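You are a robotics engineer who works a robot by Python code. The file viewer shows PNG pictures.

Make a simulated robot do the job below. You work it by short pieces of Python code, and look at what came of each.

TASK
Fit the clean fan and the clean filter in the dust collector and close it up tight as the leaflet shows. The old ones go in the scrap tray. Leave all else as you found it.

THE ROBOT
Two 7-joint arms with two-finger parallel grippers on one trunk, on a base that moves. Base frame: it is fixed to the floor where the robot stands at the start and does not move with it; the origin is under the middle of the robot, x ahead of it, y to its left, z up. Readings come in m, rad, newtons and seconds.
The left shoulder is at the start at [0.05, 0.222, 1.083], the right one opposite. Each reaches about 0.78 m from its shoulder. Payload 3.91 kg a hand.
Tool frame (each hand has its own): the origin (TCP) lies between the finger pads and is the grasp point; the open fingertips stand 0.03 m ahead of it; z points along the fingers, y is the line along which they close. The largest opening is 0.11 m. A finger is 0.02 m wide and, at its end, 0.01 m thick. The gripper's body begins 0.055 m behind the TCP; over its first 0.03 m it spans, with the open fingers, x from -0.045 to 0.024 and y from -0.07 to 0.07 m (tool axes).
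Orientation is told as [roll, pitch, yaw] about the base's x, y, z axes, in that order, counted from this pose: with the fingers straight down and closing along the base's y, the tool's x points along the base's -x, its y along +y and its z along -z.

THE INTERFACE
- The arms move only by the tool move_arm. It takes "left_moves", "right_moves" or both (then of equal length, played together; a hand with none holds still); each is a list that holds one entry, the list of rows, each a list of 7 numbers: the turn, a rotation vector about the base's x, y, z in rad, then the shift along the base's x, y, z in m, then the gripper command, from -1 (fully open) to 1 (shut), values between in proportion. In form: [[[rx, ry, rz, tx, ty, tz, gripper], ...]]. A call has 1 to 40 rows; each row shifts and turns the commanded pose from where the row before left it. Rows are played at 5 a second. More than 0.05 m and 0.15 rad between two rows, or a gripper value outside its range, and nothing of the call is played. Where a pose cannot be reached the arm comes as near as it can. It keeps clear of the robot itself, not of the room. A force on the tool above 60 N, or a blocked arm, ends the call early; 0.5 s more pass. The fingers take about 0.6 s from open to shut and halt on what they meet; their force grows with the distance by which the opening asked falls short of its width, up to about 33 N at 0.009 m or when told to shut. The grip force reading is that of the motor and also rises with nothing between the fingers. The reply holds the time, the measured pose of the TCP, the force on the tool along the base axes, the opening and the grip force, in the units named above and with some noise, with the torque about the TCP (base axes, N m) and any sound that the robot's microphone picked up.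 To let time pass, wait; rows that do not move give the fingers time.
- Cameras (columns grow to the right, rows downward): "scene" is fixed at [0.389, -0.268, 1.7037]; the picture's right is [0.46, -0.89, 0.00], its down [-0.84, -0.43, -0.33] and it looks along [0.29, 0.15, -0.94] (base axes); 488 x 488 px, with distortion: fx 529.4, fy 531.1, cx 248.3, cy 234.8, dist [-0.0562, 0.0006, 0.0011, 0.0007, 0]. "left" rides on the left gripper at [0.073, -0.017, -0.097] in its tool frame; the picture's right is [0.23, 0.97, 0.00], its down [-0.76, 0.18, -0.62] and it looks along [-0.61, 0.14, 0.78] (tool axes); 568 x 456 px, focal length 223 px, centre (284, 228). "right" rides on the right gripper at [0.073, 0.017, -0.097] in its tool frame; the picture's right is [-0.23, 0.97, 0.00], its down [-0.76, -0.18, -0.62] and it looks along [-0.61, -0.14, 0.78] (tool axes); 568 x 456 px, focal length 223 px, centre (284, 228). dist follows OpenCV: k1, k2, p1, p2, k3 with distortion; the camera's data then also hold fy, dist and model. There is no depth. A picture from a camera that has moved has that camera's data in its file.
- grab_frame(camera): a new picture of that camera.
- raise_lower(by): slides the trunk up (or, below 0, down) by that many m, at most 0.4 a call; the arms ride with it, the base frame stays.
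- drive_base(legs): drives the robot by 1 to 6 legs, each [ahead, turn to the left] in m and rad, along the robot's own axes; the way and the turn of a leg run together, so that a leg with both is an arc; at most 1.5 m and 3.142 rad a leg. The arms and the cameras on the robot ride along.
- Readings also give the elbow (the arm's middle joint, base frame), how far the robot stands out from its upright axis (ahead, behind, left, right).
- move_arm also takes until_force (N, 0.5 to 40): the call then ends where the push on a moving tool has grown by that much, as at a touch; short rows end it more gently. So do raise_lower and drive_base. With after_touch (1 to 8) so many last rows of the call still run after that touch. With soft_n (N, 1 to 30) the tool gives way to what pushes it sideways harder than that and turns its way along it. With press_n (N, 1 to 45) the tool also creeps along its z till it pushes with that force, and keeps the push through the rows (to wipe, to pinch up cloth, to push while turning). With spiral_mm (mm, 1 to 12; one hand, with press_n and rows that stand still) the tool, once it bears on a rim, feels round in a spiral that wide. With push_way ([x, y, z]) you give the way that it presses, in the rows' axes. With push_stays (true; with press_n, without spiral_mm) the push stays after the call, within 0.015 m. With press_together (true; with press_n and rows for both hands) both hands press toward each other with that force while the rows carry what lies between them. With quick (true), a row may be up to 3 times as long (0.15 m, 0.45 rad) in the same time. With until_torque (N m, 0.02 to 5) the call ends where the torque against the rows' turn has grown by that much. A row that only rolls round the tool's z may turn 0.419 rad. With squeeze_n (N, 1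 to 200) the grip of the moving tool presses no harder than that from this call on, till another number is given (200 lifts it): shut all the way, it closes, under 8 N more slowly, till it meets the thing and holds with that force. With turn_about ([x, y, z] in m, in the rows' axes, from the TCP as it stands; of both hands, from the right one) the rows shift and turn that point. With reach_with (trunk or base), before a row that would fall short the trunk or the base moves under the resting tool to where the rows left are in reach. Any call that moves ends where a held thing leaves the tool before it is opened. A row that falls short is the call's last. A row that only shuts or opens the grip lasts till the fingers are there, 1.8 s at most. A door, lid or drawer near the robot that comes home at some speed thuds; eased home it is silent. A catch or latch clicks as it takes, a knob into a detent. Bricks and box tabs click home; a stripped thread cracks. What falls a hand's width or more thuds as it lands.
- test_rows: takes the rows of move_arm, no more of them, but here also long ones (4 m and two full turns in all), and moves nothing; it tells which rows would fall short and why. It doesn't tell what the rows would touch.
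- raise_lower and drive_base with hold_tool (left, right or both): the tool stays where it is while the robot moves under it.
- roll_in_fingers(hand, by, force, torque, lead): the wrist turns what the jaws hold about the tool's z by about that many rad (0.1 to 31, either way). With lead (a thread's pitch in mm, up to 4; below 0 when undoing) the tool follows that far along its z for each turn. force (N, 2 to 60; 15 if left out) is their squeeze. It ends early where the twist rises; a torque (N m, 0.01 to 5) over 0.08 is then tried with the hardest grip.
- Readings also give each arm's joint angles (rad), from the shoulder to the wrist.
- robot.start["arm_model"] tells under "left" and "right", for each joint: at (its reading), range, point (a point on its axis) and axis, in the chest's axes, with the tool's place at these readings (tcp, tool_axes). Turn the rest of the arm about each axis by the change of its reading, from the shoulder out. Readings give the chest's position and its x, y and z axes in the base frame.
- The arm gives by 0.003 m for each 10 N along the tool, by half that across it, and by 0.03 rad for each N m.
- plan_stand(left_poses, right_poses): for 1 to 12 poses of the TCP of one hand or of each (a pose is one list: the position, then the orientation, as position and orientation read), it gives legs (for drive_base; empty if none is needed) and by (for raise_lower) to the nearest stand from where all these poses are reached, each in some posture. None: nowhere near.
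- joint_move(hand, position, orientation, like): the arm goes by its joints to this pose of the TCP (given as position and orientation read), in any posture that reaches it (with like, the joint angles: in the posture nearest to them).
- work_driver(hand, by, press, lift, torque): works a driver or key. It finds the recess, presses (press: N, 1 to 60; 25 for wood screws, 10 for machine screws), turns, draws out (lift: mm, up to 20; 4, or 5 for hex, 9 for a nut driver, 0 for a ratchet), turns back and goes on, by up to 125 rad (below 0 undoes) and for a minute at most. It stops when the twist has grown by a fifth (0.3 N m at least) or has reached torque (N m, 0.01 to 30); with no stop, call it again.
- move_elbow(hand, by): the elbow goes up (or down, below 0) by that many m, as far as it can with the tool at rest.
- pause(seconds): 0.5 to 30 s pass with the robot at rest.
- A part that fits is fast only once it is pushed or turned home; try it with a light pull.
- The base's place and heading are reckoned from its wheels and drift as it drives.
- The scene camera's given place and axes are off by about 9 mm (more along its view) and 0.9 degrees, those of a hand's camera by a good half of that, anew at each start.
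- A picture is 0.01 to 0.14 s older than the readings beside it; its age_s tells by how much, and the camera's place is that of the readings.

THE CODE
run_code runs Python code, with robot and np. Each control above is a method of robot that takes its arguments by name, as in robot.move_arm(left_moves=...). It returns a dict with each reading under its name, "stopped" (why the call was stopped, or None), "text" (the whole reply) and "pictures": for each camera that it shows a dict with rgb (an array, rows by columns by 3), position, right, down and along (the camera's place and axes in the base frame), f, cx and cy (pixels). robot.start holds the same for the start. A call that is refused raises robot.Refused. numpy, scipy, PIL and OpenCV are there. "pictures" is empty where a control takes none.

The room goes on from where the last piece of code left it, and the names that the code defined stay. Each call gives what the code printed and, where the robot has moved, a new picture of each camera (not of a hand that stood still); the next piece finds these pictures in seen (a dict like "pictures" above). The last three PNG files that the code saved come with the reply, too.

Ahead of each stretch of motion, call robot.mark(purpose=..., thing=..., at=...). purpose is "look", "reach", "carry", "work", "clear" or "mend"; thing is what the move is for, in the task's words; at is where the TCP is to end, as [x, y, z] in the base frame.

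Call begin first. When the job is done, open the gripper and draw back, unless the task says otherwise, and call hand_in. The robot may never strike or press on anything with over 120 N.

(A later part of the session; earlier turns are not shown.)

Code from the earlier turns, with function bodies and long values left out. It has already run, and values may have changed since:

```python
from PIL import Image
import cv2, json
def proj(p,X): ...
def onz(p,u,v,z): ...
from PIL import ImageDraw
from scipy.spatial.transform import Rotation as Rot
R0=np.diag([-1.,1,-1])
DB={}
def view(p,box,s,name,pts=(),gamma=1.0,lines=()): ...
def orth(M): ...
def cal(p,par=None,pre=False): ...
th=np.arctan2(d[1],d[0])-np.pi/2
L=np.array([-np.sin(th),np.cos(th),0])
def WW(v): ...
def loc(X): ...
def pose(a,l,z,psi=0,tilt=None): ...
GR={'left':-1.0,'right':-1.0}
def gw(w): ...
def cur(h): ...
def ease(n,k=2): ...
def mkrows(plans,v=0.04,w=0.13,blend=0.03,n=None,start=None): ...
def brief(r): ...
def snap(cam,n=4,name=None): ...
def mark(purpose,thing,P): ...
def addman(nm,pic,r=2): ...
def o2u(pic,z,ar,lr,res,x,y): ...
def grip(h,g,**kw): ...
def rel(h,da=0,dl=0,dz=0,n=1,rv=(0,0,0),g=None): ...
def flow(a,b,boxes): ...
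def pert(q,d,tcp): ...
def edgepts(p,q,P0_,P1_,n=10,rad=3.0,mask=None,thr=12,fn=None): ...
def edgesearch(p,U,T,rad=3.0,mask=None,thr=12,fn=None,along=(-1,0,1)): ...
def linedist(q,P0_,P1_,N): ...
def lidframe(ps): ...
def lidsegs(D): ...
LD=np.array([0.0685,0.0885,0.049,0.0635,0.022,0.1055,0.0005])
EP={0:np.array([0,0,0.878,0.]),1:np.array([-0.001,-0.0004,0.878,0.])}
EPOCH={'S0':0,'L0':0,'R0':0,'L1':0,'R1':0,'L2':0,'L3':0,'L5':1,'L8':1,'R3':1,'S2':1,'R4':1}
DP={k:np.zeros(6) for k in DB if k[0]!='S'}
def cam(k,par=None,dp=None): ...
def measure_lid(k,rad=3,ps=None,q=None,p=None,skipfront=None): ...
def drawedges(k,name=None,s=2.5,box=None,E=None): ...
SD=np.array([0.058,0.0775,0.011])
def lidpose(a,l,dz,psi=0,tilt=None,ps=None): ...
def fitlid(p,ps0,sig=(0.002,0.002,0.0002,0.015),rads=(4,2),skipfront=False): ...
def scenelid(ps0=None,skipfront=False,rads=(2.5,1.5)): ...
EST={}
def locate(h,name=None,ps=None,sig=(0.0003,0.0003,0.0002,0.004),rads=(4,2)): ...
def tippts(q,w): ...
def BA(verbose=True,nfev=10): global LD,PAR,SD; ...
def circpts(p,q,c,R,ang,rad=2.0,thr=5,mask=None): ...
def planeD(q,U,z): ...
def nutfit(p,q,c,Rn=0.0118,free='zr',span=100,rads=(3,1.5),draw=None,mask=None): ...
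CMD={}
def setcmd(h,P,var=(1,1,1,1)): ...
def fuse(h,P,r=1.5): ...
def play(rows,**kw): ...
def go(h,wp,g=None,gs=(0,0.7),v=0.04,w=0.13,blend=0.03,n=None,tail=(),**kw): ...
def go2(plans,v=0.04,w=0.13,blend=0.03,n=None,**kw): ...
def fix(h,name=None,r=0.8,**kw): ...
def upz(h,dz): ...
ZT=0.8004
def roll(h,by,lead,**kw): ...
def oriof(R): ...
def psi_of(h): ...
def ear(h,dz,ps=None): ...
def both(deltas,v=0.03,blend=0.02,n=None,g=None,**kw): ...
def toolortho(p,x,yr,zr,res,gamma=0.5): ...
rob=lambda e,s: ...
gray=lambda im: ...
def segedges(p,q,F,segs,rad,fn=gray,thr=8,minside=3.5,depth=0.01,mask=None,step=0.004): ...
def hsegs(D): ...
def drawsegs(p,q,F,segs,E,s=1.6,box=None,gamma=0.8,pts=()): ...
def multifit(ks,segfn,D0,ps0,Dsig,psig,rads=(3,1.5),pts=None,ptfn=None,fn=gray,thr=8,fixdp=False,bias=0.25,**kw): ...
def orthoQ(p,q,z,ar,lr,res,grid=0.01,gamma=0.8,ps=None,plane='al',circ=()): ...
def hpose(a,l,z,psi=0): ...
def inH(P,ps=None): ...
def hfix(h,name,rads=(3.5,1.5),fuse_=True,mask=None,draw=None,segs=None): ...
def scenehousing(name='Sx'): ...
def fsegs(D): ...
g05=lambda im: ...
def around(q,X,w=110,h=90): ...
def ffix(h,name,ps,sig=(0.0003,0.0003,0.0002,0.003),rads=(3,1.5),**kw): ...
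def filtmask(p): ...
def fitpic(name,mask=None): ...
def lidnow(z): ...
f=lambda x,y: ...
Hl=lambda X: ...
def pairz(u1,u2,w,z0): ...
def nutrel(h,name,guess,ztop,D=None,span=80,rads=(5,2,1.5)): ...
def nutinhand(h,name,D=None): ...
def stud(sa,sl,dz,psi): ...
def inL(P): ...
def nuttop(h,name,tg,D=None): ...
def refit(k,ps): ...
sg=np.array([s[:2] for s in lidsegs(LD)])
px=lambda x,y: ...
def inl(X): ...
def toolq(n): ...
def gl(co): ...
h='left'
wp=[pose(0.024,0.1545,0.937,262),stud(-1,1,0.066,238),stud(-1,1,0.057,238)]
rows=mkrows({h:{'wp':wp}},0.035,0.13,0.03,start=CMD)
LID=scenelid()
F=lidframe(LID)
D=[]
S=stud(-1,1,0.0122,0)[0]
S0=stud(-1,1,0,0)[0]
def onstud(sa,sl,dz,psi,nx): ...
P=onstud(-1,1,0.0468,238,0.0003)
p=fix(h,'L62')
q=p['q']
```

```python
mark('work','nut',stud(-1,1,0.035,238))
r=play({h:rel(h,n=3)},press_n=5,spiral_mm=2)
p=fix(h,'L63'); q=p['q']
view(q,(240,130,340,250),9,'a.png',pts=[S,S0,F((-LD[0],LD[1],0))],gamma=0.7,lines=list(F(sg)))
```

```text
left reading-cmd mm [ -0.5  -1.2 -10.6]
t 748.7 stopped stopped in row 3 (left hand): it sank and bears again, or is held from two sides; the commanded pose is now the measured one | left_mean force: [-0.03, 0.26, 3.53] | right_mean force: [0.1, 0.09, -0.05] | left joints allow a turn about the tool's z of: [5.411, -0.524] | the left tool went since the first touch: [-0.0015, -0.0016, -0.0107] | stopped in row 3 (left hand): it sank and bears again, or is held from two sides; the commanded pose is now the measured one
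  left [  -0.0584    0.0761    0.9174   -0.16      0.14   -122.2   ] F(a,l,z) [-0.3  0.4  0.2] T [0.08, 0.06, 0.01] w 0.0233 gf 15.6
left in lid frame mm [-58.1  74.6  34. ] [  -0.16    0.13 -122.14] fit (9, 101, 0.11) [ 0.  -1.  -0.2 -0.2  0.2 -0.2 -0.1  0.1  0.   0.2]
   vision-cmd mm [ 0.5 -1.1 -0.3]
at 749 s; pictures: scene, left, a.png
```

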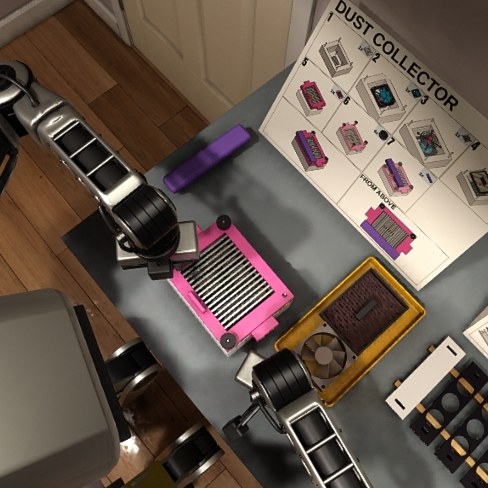

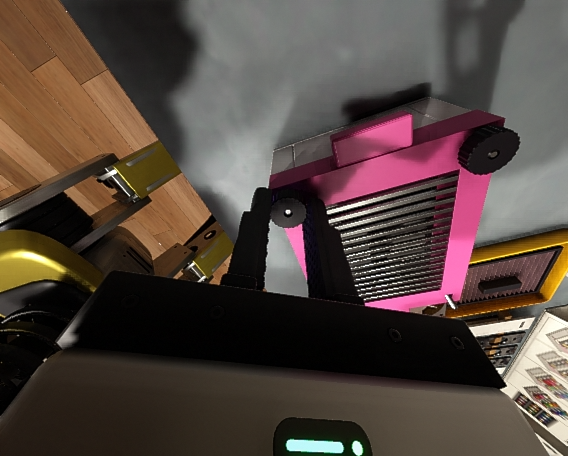

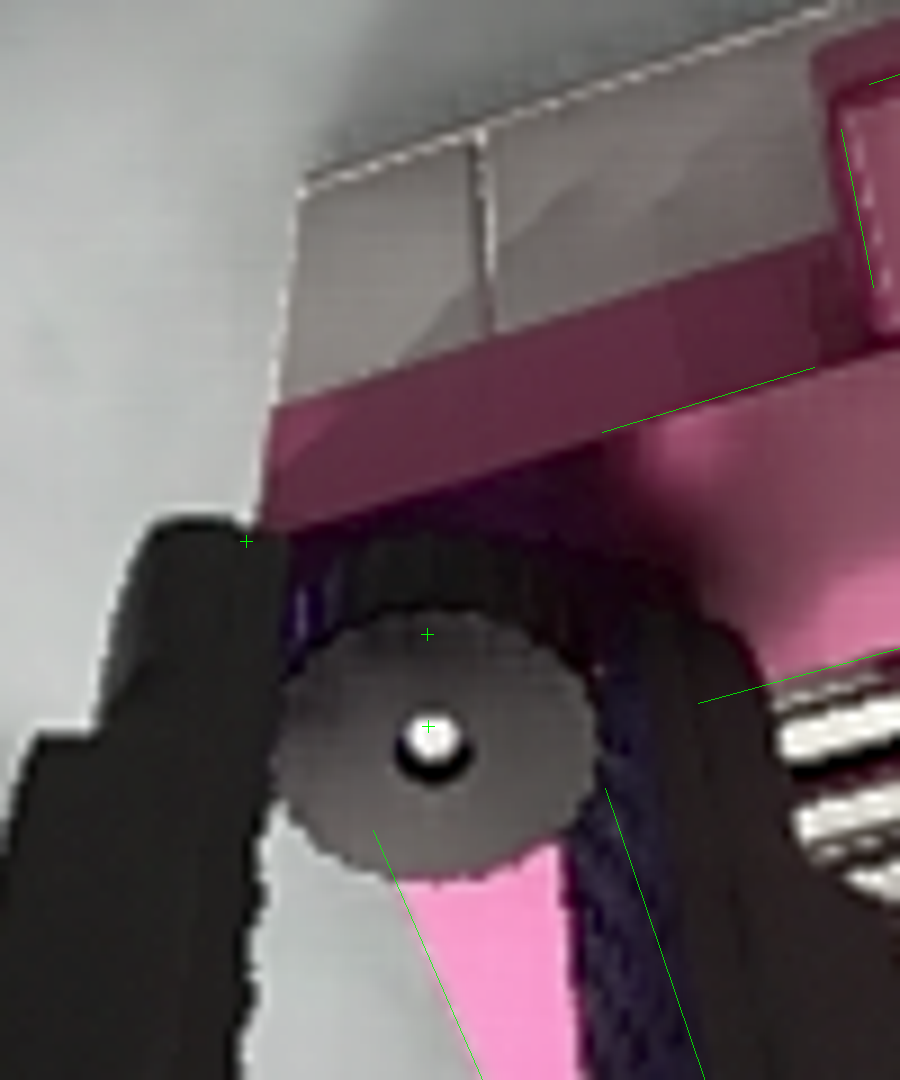

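```python
mark('work','nut',stud(-1,1,0.032,238))
r=roll(h,31,0.8,force=15,torque=0.2)
p=snap(h,6,'L64'); q=cal(p)
print(inl(p['tcp']))
view(q,(240,150,340,250),9,'a.png',gamma=0.6)
```

```text
t 813.6 stopped the twist at the wrist rose to the torque asked for | left_mean force: [-0.43, -0.2, -0.2] | right_mean force: [0.04, 0.03, 0.03] | fingers rolled: 19.268 | strokes: 8 | stopped: the twist at the wrist rose to the torque asked for
  left [-0.0584  0.0767  0.9156 -0.02   -0.26   51.51  ] F(a,l,z) [-0.3  0.1  0.1] T [0.0, 0.02, -0.02] w 0.0368 gf 0.0
[-58.56560793  76.2158562   32.42781713]
at 814 s; pictures: scene, left, a.png
```

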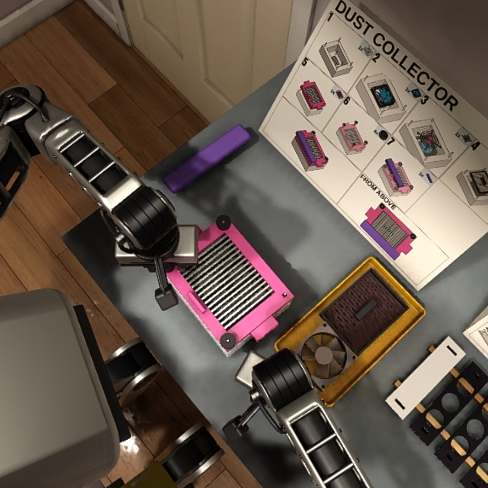

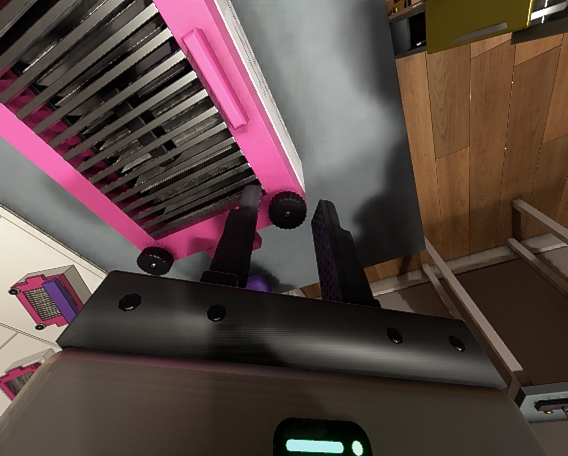

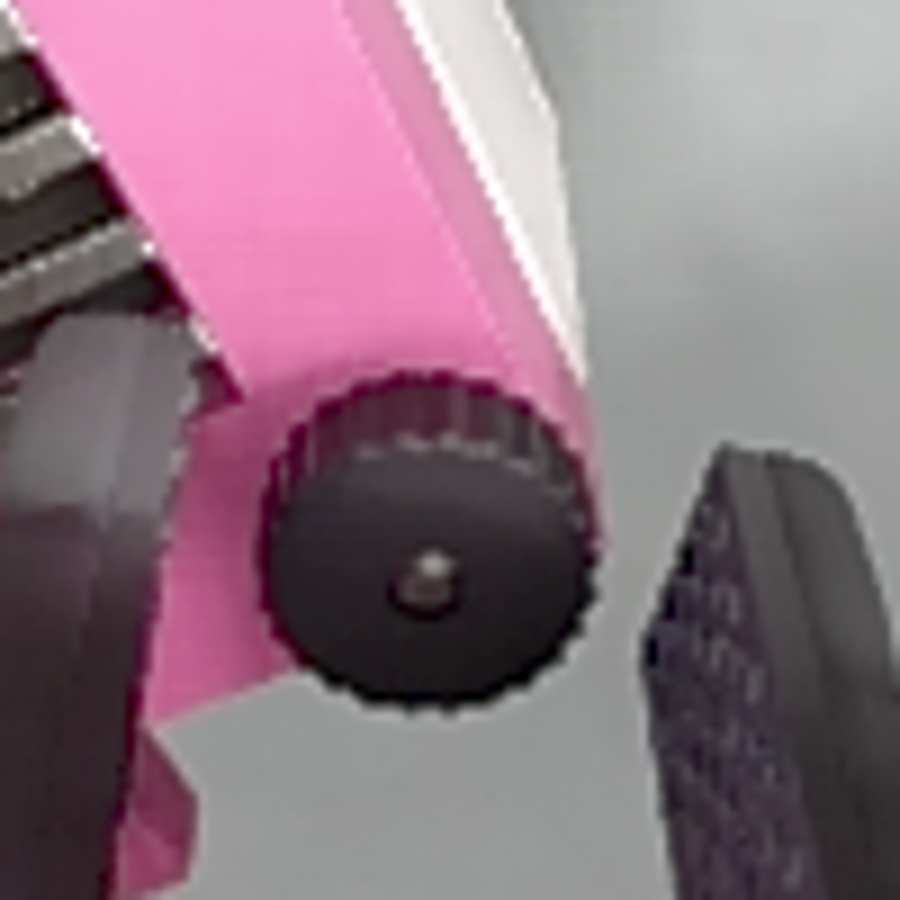

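```python
ps_=snap('scene',6,'S14'); qs=cal(ps_)
p=fix('left','L64'); q=p['q']
a=orthoQ(p,q,LID[2]+0.008,(-0.08,-0.035),(-0.04,0.04),0.0001,grid=0.005,ps=LID); b=orthoQ(p,q,LID[2],(-0.08,-0.035),(-0.04,0.04),0.0001,grid=0.005,ps=LID)
W_=Image.new('RGB',(800,900)); W_.paste(a,(0,0)); W_.paste(b,(0,450)); W_.save('a.png')
orthoQ(ps_,qs,ZT+0.028,(0.02,0.24),(0.16,0.27),0.00025,ps=np.zeros(4)).save('b.png')
ims=[Image.fromarray(DB[n]['rgb']) for n in ['L3','L4','L5','L6']]
W_=Image.new('RGB',(568*2,456*2))
for i,im in enumerate(ims): W_.paste(im,(568*(i%2),456*(i//2)))
W_.save('c.png')
for n in ['L2','L3','L4','L5','L6','L7']: print(n,loc(DB[n]['tcp']).round(4),Rot.from_matrix(Rot.from_euler('z',-th).as_matrix()@DB[n]['Rt']@R0.T).as_euler('xyz',degrees=True).round(1),DB[n].get('w'))
```

```text
left in lid frame mm [-58.2  75.4  32.5] [-0.02 -0.26 51.61] fit (4, 69, 0.12) [-0.  -0.8  0.  -0.   0.2 -0.  -0.   0.1 -0.  -0.3]
   vision-cmd mm [0.1 0.1 0. ]
L2 [-0.0558 -0.0006  0.9835] [-0.2  0.  90.3] 0.06
L3 [-0.0605  0.0002  0.9175] [ 0.1  0.  89.7] 0.0505
L4 [-0.0588  0.0002  0.9174] [ 0.2 -0.1 89.9] 0.0375
L5 [-0.0598  0.0011  0.9287] [ 0.2 -0.1 89.9] 0.0375
L6 [0.1247 0.2148 0.8747] [ 0.2  0.3 -0.2] 0.0375
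L7 [0.1256 0.2158 0.8347] [-0.1 -0.1 -0.1] 0.0565
at 814 s; pictures: a.png, b.png, c.png
```

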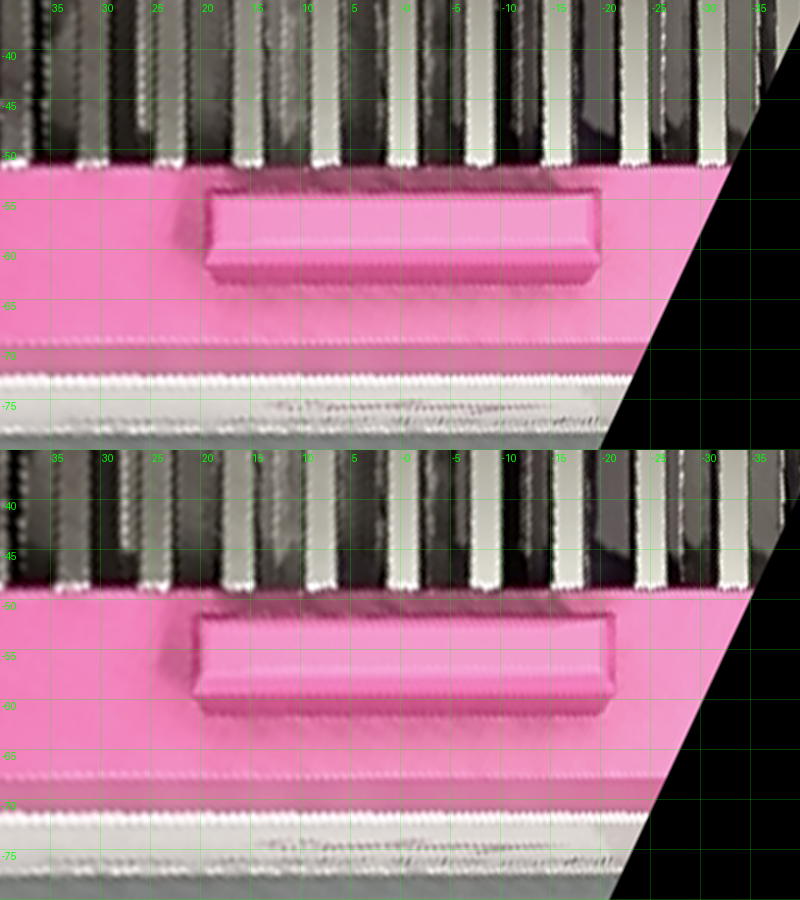

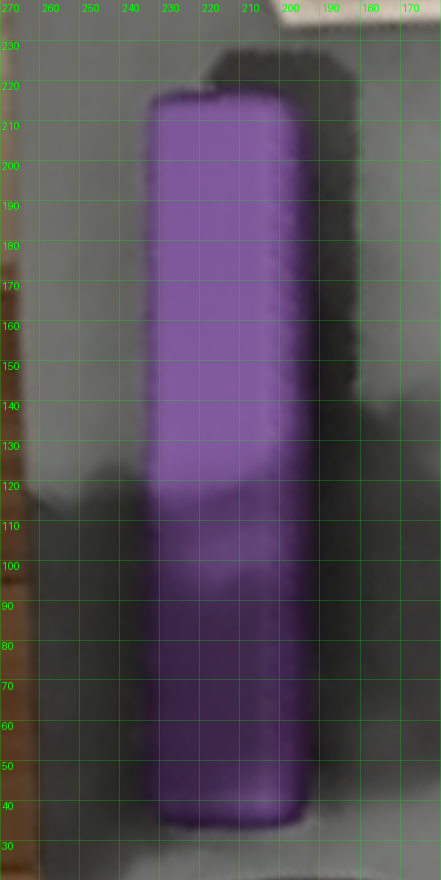

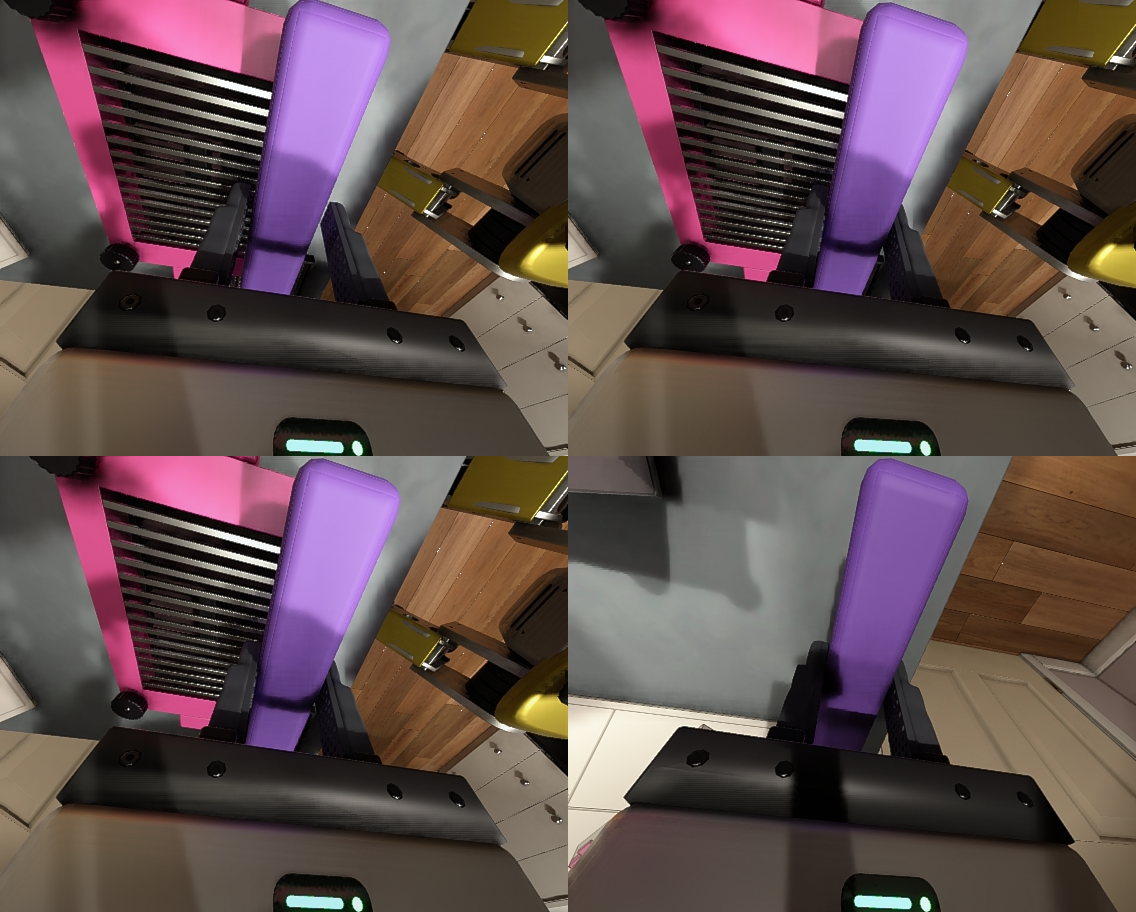

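```python
GR['left']=gw(0.036)
wp=[stud(-1,1,0.062,50),pose(0.1256,0.2157,0.915,2),pose(0.1256,0.2157,0.8347,0)]
rows=mkrows({'left':{'wp':wp,'g':gw(0.058),'gs':(0.2,0.6)}},0.035,0.13,0.025,start=CMD)
n=len(rows['left']); rows['right']=rel('right',n=n-6)+rel('right',n=6,g=1.0)
print(n,robot.test_rows(left_moves=[rows['left']])['text'])
mark('reach','hand rest',wp[-1])
play(rows,squeeze_n=15)
D=[]; nR=nutinhand('right','R51',D); D[0].save('a.png')
snap('left',5,'L65')
W_=Image.new('RGB',(568*2,456)); W_.paste(Image.fromarray(DB['L7']['rgb']),(0,0)); W_.paste(Image.fromarray(DB['L65']['rgb']),(568,0)); W_.save('b.png')
```

```text
12 every row is in reach
   left reading-cmd mm [-0.7  2.2  0.3]
t 816.5 stopped None | left joints allow a turn about the tool's z of: [0.524, -5.585] | right joints allow a turn about the tool's z of: [5.236, -0.873]
  left [ 0.1249  0.2179  0.835  -0.05    0.24   -0.24  ] F(a,l,z) [-0.5 -1.1  0.3] T [0.01, 0.0, 0.04] w 0.0581 gf 0.1
  right [-0.0448 -0.1709  0.8328 -0.07    0.3    20.2   ] F(a,l,z) [ 0.9  0.7 -0.5] T [0.0, -0.04, -0.02] w 0.0228 gf 16.2
right nut top in tool x,y mm 0.4 -0.3 50 0.11
at 816 s; pictures: scene, right, left, a.png, b.png
```

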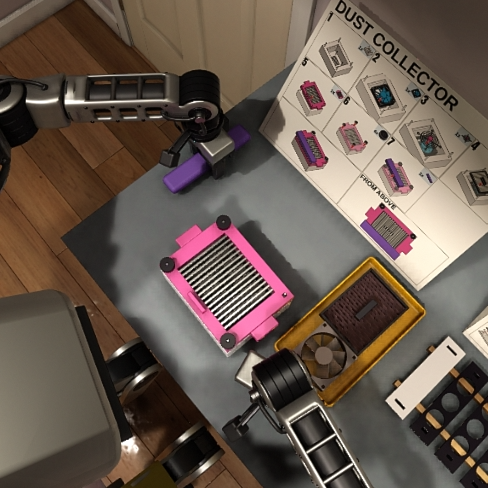

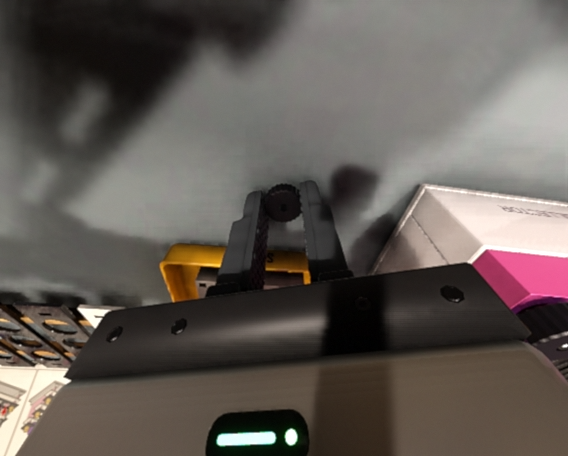

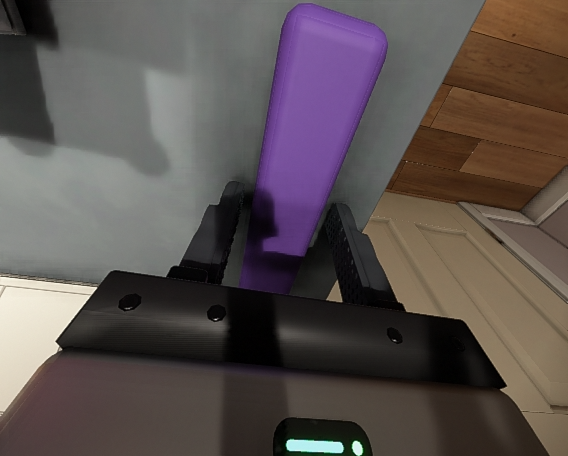

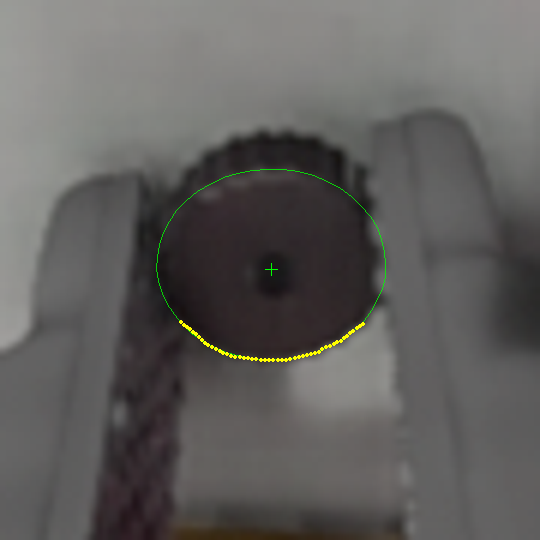

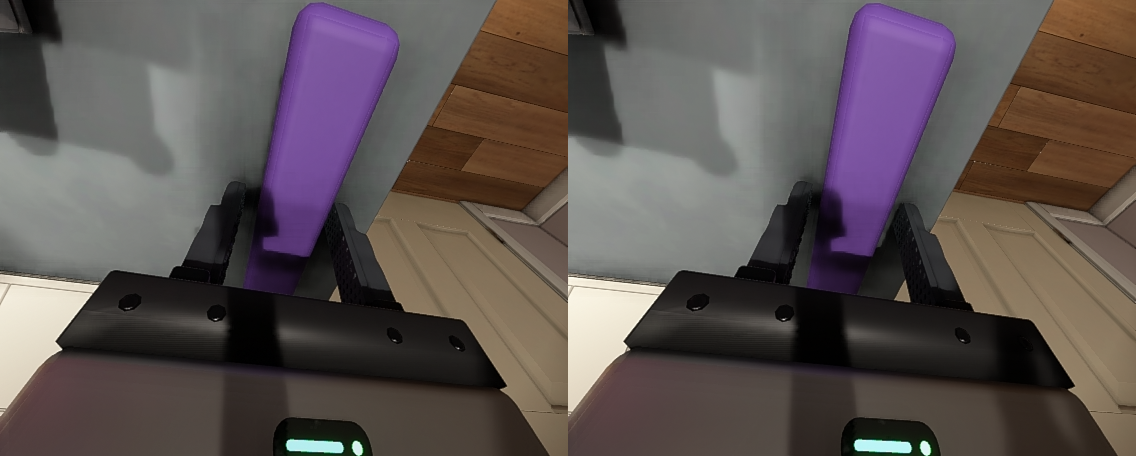

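```python
from scipy.spatial import cKDTree
def restedge(n,zt=-0.010):
    pp=DB[n]; qq=toolq(n); im=pp['rgb'].astype(float)
    s=(im[...,2]-im[...,1])/(im.sum(-1)+60)   # purple score
    pink=(im[...,0]-im[...,2])/(im.sum(-1)+60)
    s=s-1.0*np.clip(pink,0,1)*2
    s=cv2.GaussianBlur(s,(0,0),0.6); s4=cv2.resize(s,None,fx=4,fy=4,interpolation=cv2.INTER_CUBIC)
    thr=0.5*np.median(s[60:120,300:340]); m=(s4>thr).astype(np.uint8)
    k,lab=cv2.connectedComponents(m); m=(lab==lab[90*4,320*4]).astype(np.uint8)
    cs,_=cv2.findContours(m,cv2.RETR_EXTERNAL,cv2.CHAIN_APPROX_NONE); U=(max(cs,key=len)[:,0,:]+0.5)/4-0.5
    U=U[(U[:,1]<180)&(U[:,1]>0.5)]
    X=np.array([onz(qq,u,v,zt) for u,v in U[::2]]); return np.stack([-X[:,0],X[:,1]],1)*1000   # tool x,y in mm
def restsum(n,zt=-0.010):
    X=restedge(n,zt); out=[]
    for sgn in (-1,1):
        k=(X[:,0]>15)&(X[:,0]<75)&(sgn*X[:,1]>8); c=np.polyfit(X[k,0],X[k,1],1); out.append(c)
    mid=(out[0]+out[1])/2; k=(np.abs(X[:,1]-np.polyval(mid,90))<9)&(X[:,0]>70)
    print(n,'centre y at x=0: %.2f  yaw deg %.2f  width %.1f  end x %.2f'%(mid[1],np.degrees(mid[0]),np.polyval(out[1]-out[0],45),np.median(X[k,0]) if k.any() else np.nan),'y45 %.2f'%np.polyval(mid,45))
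    return mid,X
for n in ['L3','L4','L5','L6','L7','L65']: restsum(n)
print(EPOCH.get('L4'),EP[0]); q4=cam('L4'); 
def tcp_in_lid(n,ps):
    X=DB[n]['tcp']+DP[n][:3]; R=Rot.from_rotvec(DP[n][3:]).as_matrix()@DB[n]['Rt']; Rl=Rot.from_euler('z',th+ps[3]).as_matrix()
    return ((Rl.T@(X-WW(ps[:3])))*1000).round(2),Rot.from_matrix(Rl.T@R@R0.T).as_euler('xyz',degrees=True).round(2)
for n in ['L2','L3','L4','L5']:
    print(n,EPOCH.get(n),tcp_in_lid(n,EP[EPOCH.get(n,0)]) if n in DP else None)
```

```text
L3 centre y at x=0: -2.46  yaw deg -0.07  width 40.1  end x 93.50 y45 -2.51
L4 centre y at x=0: 0.66  yaw deg 0.41  width 40.6  end x 93.36 y45 0.98
L5 centre y at x=0: 0.68  yaw deg 0.40  width 40.6  end x 93.37 y45 1.00
L6 centre y at x=0: 0.94  yaw deg 0.10  width 40.3  end x 93.36 y45 1.01
L7 centre y at x=0: 0.82  yaw deg -0.03  width 40.4  end x 93.32 y45 0.80
L65 centre y at x=0: -2.74  yaw deg -0.22  width 40.0  end x 92.30 y45 -2.91
None [-0.00006998 -0.00073645  0.8831368   0.0026581 ]
L2 0 (array([-55.35,   0.6 , 100.68]), array([-0.2 , -0.08, 90.12]))
L3 0 (array([-60.74,   1.44,  34.64]), array([ 0.09,  0.12, 89.58]))
L4 None (array([-58.74,   1.14,  34.31]), array([ 0.19, -0.15, 89.78]))
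L5 1 (array([-57.86,   1.49,  44.3 ]), array([ 0.18, -0.07, 89.91]))
at 816 s; pictures: none, as the robot has not moved
```

```python
h='right'
wp=[pose(-0.0450,-0.1700,0.937,20),stud(1,-1,0.066,20),stud(1,-1,0.057,20)]
PL=(CMD['left'][0]-0.0029*L,CMD['left'][1])
rows=mkrows({h:{'wp':wp},'left':{'wp':[PL]}},0.035,0.13,0.03,start=CMD)
print(len(rows[h]),robot.test_rows(right_moves=[rows[h]])['text'])
mark('carry','nut',stud(1,-1,0.035,20))
play(rows)
p=fix(h,'R52'); q=p['q']
S=stud(1,-1,0.0122,0)[0]; S0=stud(1,-1,0,0)[0]
view(q,(230,125,330,245),9,'a.png',pts=[S,S0,F((LD[0],-LD[1],0))],gamma=0.7,lines=list(F(sg)))
snap('left',5,'L66'); restsum('L66')
ims=[]
for n in ['R48','L60','L63','S14']:
    pp=DB[n]; qq=cam(n) if n[0]!='S' else cal(pp)
    u=proj(qq,(S+S0)/2).round().astype(int); k=24 if n[0]=='R' else 12
    im=view(qq,(u[0]-k,u[1]-k,u[0]+k,u[1]+k),240/k,None,pts=[S,S0],gamma=0.8); ImageDraw.Draw(im).text((3,3),n,fill=(0,255,0)); ims.append(im)
W_=Image.new('RGB',(960,960))
for i,im in enumerate(ims): W_.paste(im,(480*(i%2),480*(i//2)))
W_.save('b.png')
```

```text
10 every row is in reach
   right reading-cmd mm [ 0.9  2.  -2.4]
   left reading-cmd mm [ 0.4  1.8 -0.8]
t 818.8 stopped None | left joints allow a turn about the tool's z of: [0.524, -5.585] | right joints allow a turn about the tool's z of: [5.236, -0.698]
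  right [ 0.0569 -0.0753  0.9378 -0.18    0.25   20.3   ] F(a,l,z) [0.1 0.1 0.5] T [-0.01, -0.03, 0.01] w 0.0228 gf 16.0
  left [ 0.1259  0.215   0.834   0.03    0.33   -0.26  ] F(a,l,z) [-0.8  0.2  0.4] T [-0.02, -0.01, -0.01] w 0.0581 gf 0.1
right in lid frame mm [ 58.  -78.   54.7] [-0.18  0.17 20.33] fit (10, 112, 0.2) [ 0.1 -2.4  0.1 -0.1 -1.4 -0.  -0.1  0.2 -0.   0.9]
   vision-cmd mm [ 1.9 -0.7 -1.9]
L66 centre y at x=0: 1.09  yaw deg -0.30  width 40.5  end x 93.68 y45 0.86
at 819 s; pictures: scene, right, left, a.png, b.png
```

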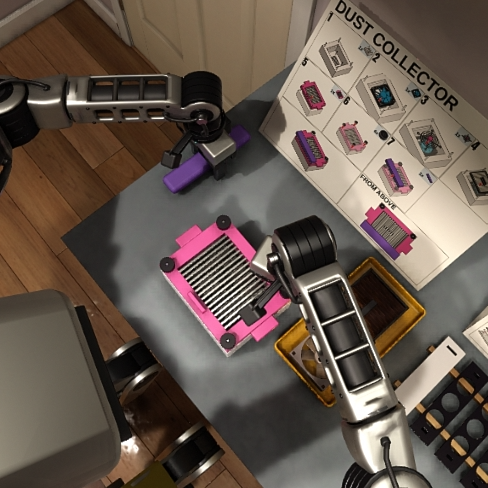

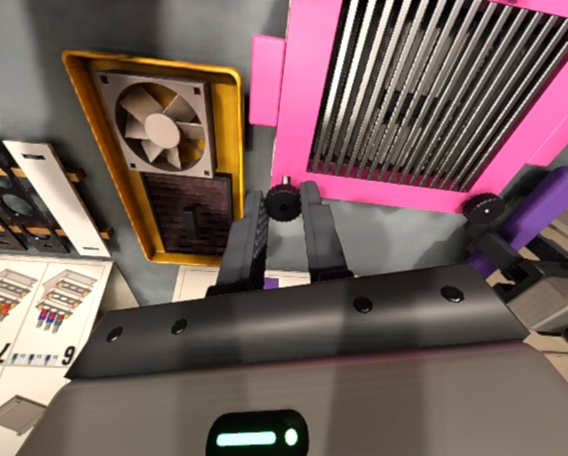

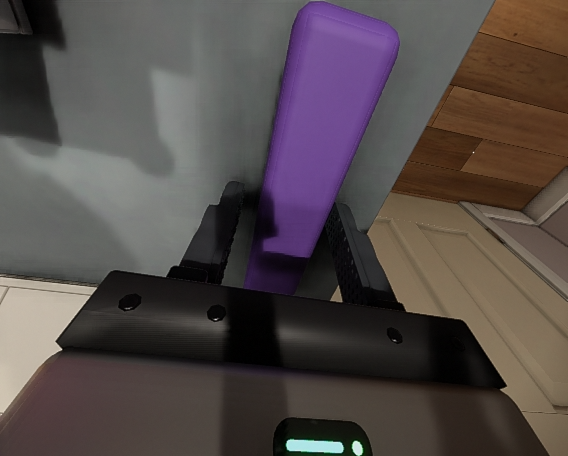

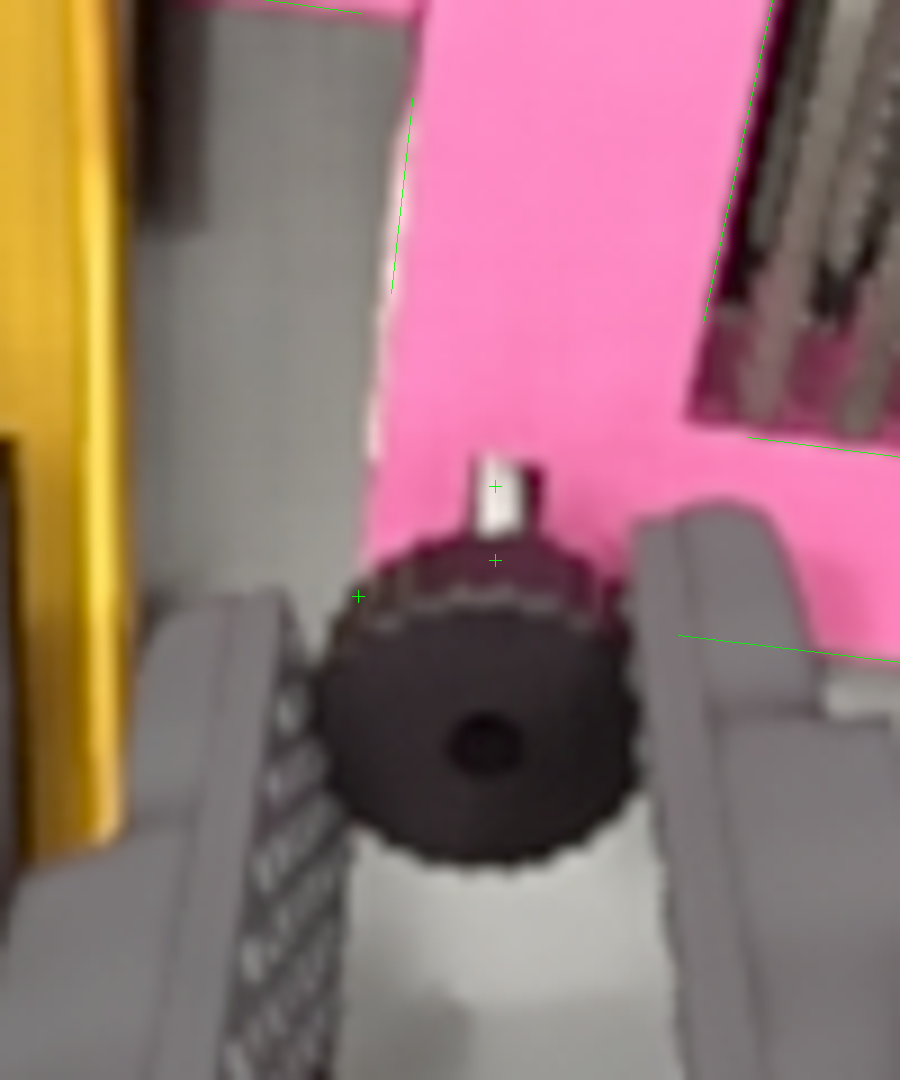

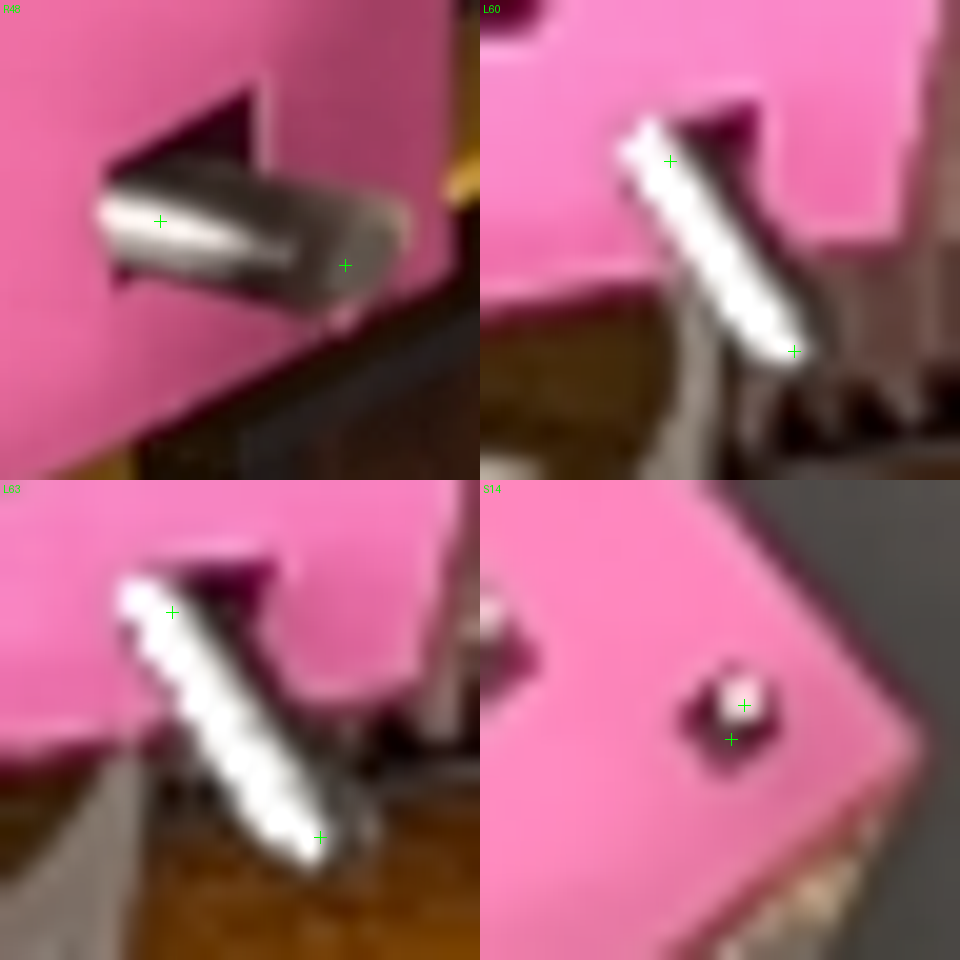

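```python
CMD[h]=(EST[h][0].copy(),CMD[h][1])
P=lidpose(0.0561,-0.0773,0.0468,20)
go(h,[P],v=0.003,until_force=2.5)
p=fix(h,'R53'); q=p['q']; print('target',inl(P[0]).round(1))
view(q,(230,125,330,245),9,'a.png',pts=[S,S0,F((LD[0],-LD[1],0))],gamma=0.7,lines=list(F(sg)))
```

```text
right reading-cmd mm [-1.2  0.9  1.4]
t 820.1 stopped None | right joints allow a turn about the tool's z of: [5.236, -0.698]
  right [ 0.0548 -0.076   0.9314 -0.16    0.35   19.84  ] F(a,l,z) [ 0.7  0.4 -0.8] T [-0.01, 0.03, 0.0] w 0.0227 gf 15.6
right in lid frame mm [ 55.2 -77.2  48.4] [-0.16  0.24 19.91] fit (12, 113, 0.29) [ 0.  -0.8  0.1 -0.  -1.8  0.  -0.   0.1 -0.   0.2]
   vision-cmd mm [-0.7  0.   1.4]
target [ 56.1 -77.3  46.8]
at 820 s; pictures: scene, right, a.png
```

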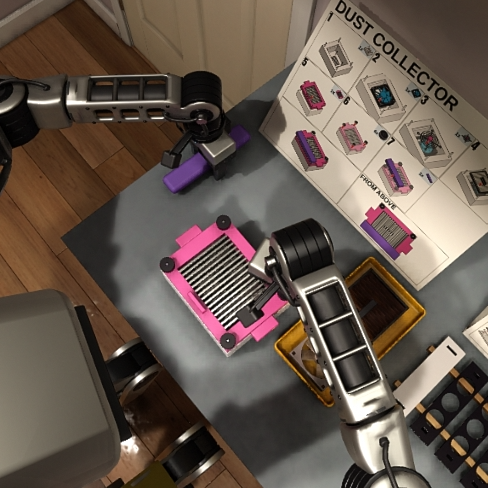

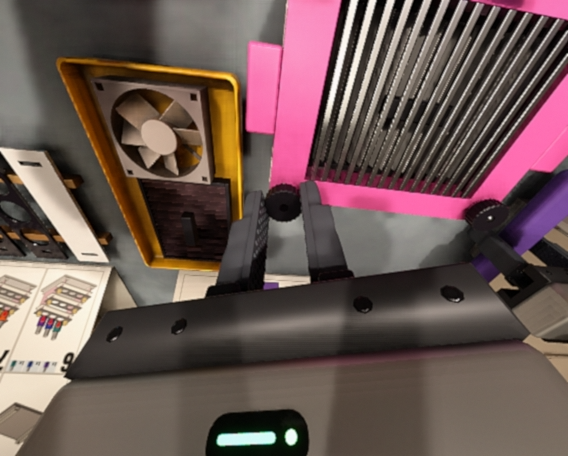

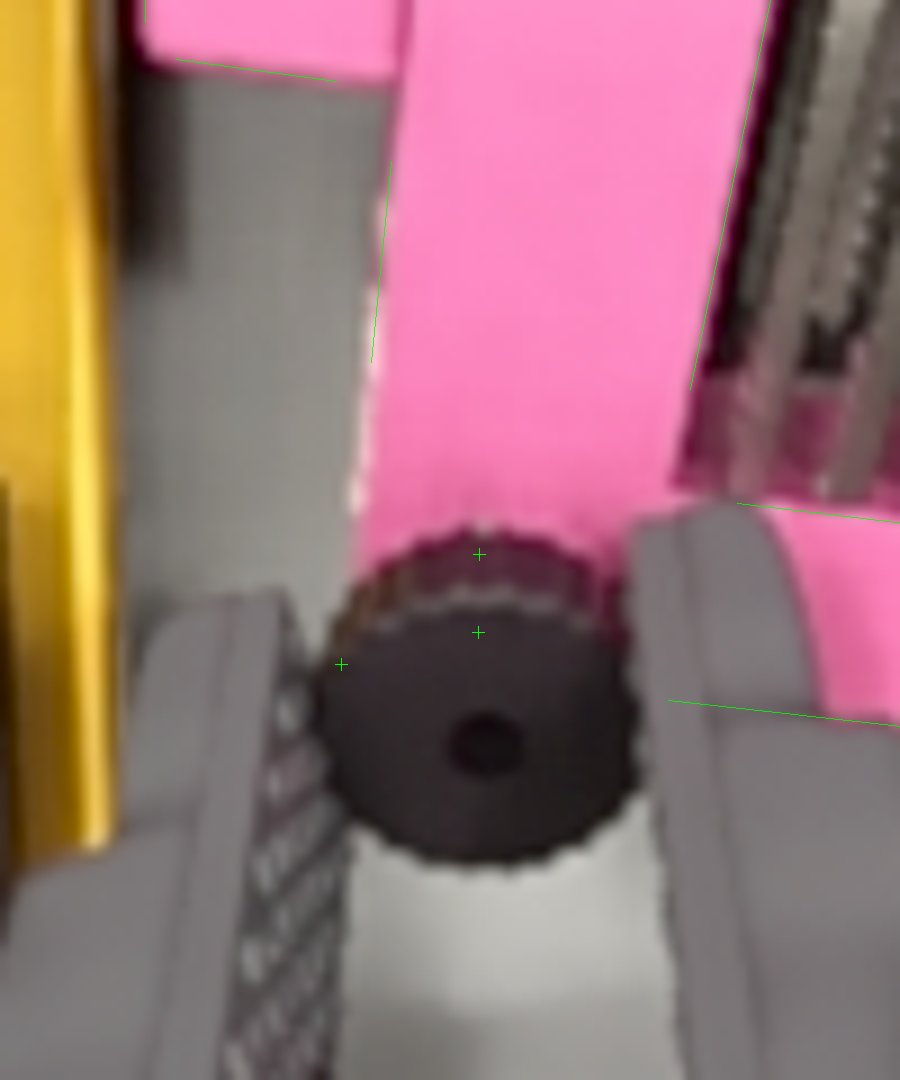

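```python
r=play({h:rel(h,da=0.0006,dl=0.0001,dz=-0.002,n=1)+rel(h,dz=-0.0125,n=8)},until_force=3)
zz=inl(cur(h)[0])[2]; print(zz)
if zz>40:
    mark('work','nut',stud(1,-1,0.035,20))
    r=play({h:rel(h,n=3)},press_n=5,spiral_mm=2)
p=fix(h,'R54'); q=p['q']
view(q,(230,125,330,245),9,'a.png',pts=[S,S0,F((LD[0],-LD[1],0))],gamma=0.7,lines=list(F(sg)))
```

```text
right reading-cmd mm [-0.9  0.8  2.9]
t 822.7 stopped stopped in row 9 (right hand): the force on the tool changed by as much as was asked; the commanded pose now lies on the row's line, as far along as the tool got | right joints allow a turn about the tool's z of: [5.236, -0.698] | stopped in row 9 (right hand): the force on the tool changed by as much as was asked; the commanded pose now lies on the row's line, as far along as the tool got
  right [ 0.0554 -0.0759  0.9189 -0.11    0.25   19.82  ] F(a,l,z) [ 0.4  0.3 -0.1] T [0.03, -0.01, -0.01] w 0.0227 gf 16.0
35.70977862755497
right in lid frame mm [ 56.  -77.2  35.3] [-0.19  0.21 19.99] fit (11, 98, 0.3) [ 0.  -1.  -0.4 -1.4 -0.6  0.4 -0.   0.1  0.  -1.1]
   vision-cmd mm [-0.2 -0.3 -0.4]
at 823 s; pictures: scene, right, a.png
```

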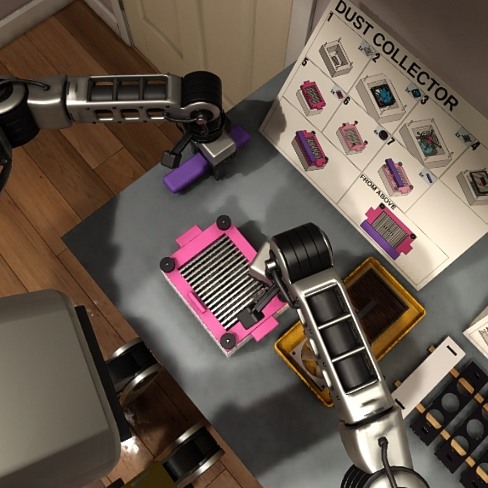

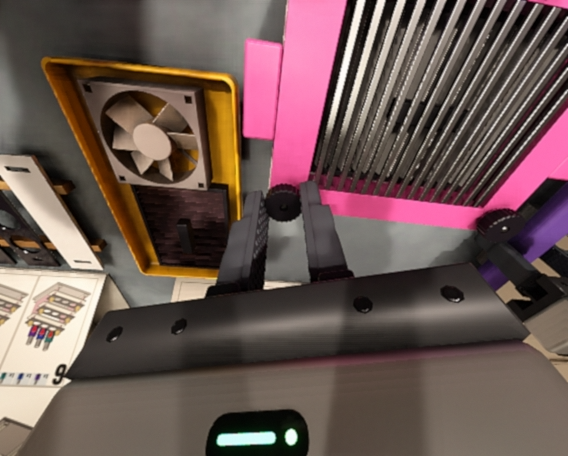

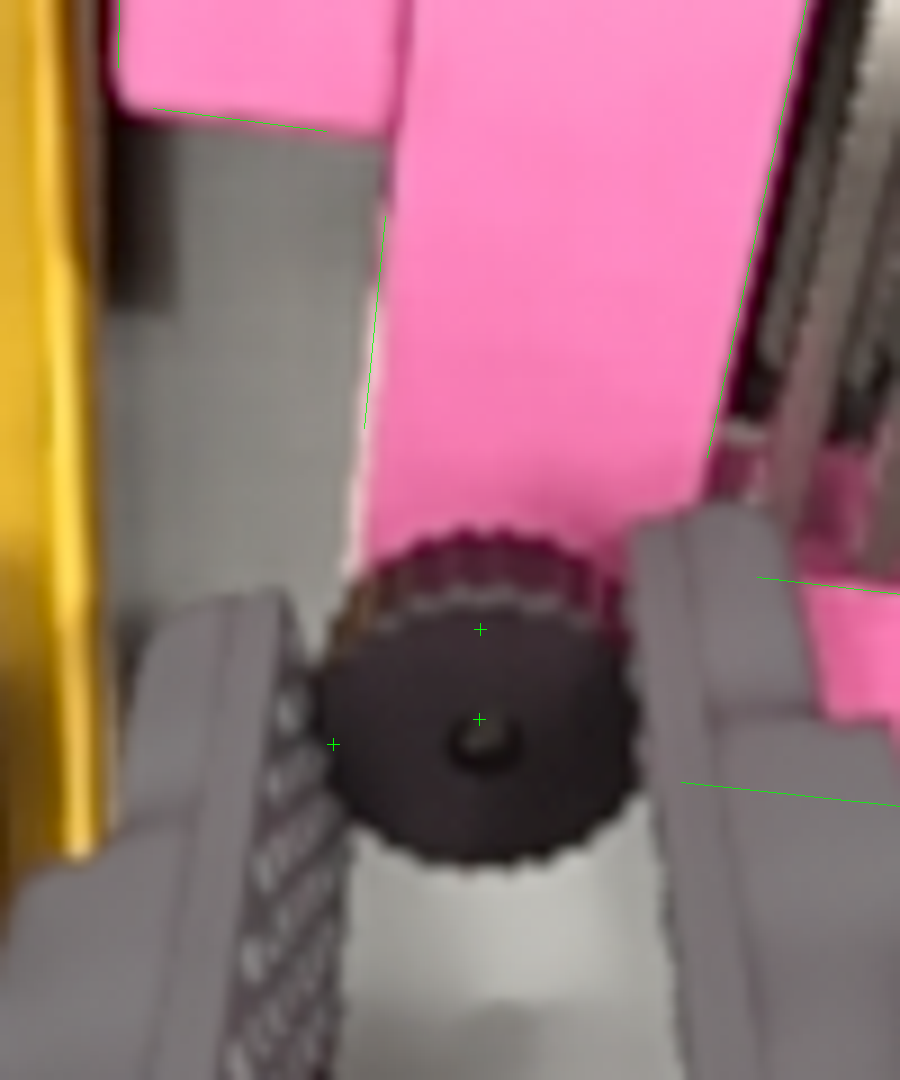

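```python
mark('work','nut',stud(1,-1,0.032,20))
r=roll(h,31,0.8,force=15,torque=0.2)
p=snap(h,6,'R55'); q=cal(p)
print(inl(p['tcp']))
view(q,(235,150,335,250),9,'a.png',gamma=0.6)
```

```text
t 886.0 stopped the twist at the wrist rose to the torque asked for | left_mean force: [0.16, 0.09, 0.12] | right_mean force: [0.39, 0.06, 0.14] | fingers rolled: 19.53 | strokes: 8 | stopped: the twist at the wrist rose to the torque asked for
  right [   0.0563   -0.0774    0.9146   -0.11     -0.61   -155.53  ] F(a,l,z) [0.5 0.2 0.5] T [-0.01, 0.0, 0.02] w 0.0361 gf 0.1
[ 56.35734109 -77.7081441   31.41545016]
at 886 s; pictures: scene, right, a.png
```

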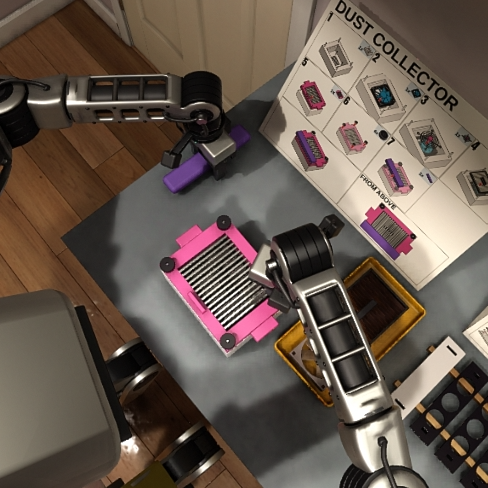

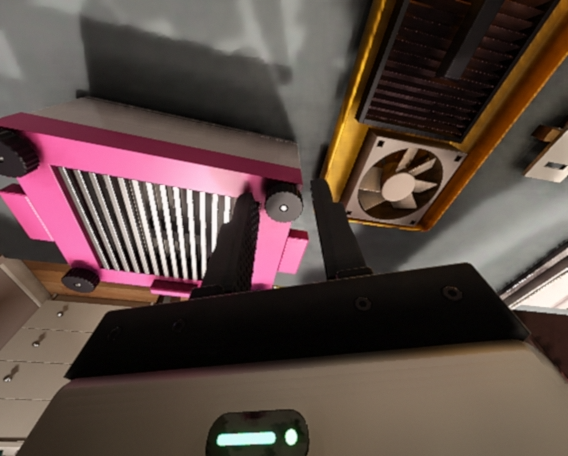

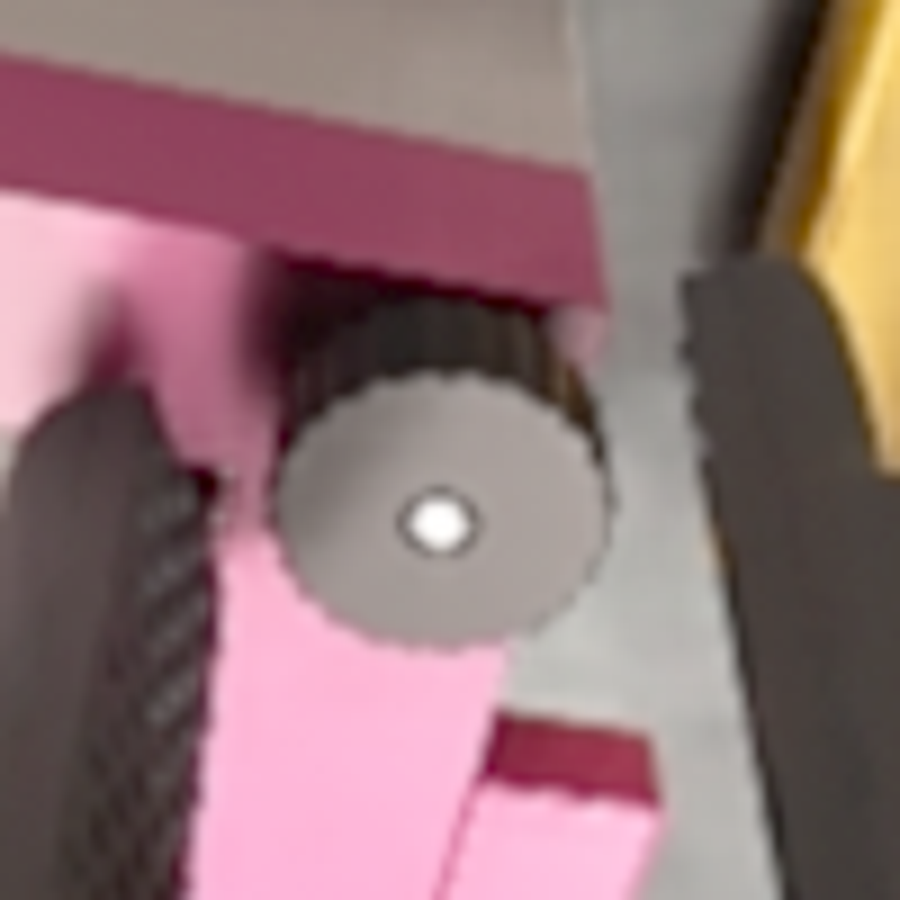

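```python
GR['right']=gw(0.036)
wp=[stud(1,-1,0.075,-155),pose(0.0,-0.25,1.02,-150)]
rows=mkrows({'right':{'wp':wp,'g':-1.0,'gs':(0.25,0.9)}},0.035,0.13,0.025,start=CMD)
n=len(rows['right']); rows['left']=rel('left',n=max(n-7,1))+rel('left',n=min(7,n-1),g=1.0)
print(n,robot.test_rows(right_moves=[rows['right']])['text'])
mark('clear','nut',wp[-1])
play(rows,squeeze_n=25)
snap('left',5,'L67'); restsum('L67'); LID=scenelid(); F=lidframe(LID)
```

```text
9 every row is in reach
   right reading-cmd mm [-0.3  0.1  1.9]
t 888.2 stopped None | left joints allow a turn about the tool's z of: [0.524, -5.585] | right joints allow a turn about the tool's z of: [2.443, -3.491]
  right [  -0.0003   -0.2499    1.0219   -0.15      0.28   -150.19  ] F(a,l,z) [ 1.   0.4 -1. ] T [-0.02, -0.01, -0.03] w 0.1099 gf 0.0
  left [ 0.1259  0.2153  0.8336 -0.03    0.41   -0.28  ] F(a,l,z) [-0.1 -0.3 -0.8] T [-0.02, 0.02, -0.01] w 0.0376 gf 22.8
L67 centre y at x=0: 1.39  yaw deg -0.26  width 41.0  end x 93.99 y45 1.18
scene lid [ -0.3   0.3 883.2  -4.6] (8, 97, 0.06)
at 888 s; pictures: scene, right, left
```

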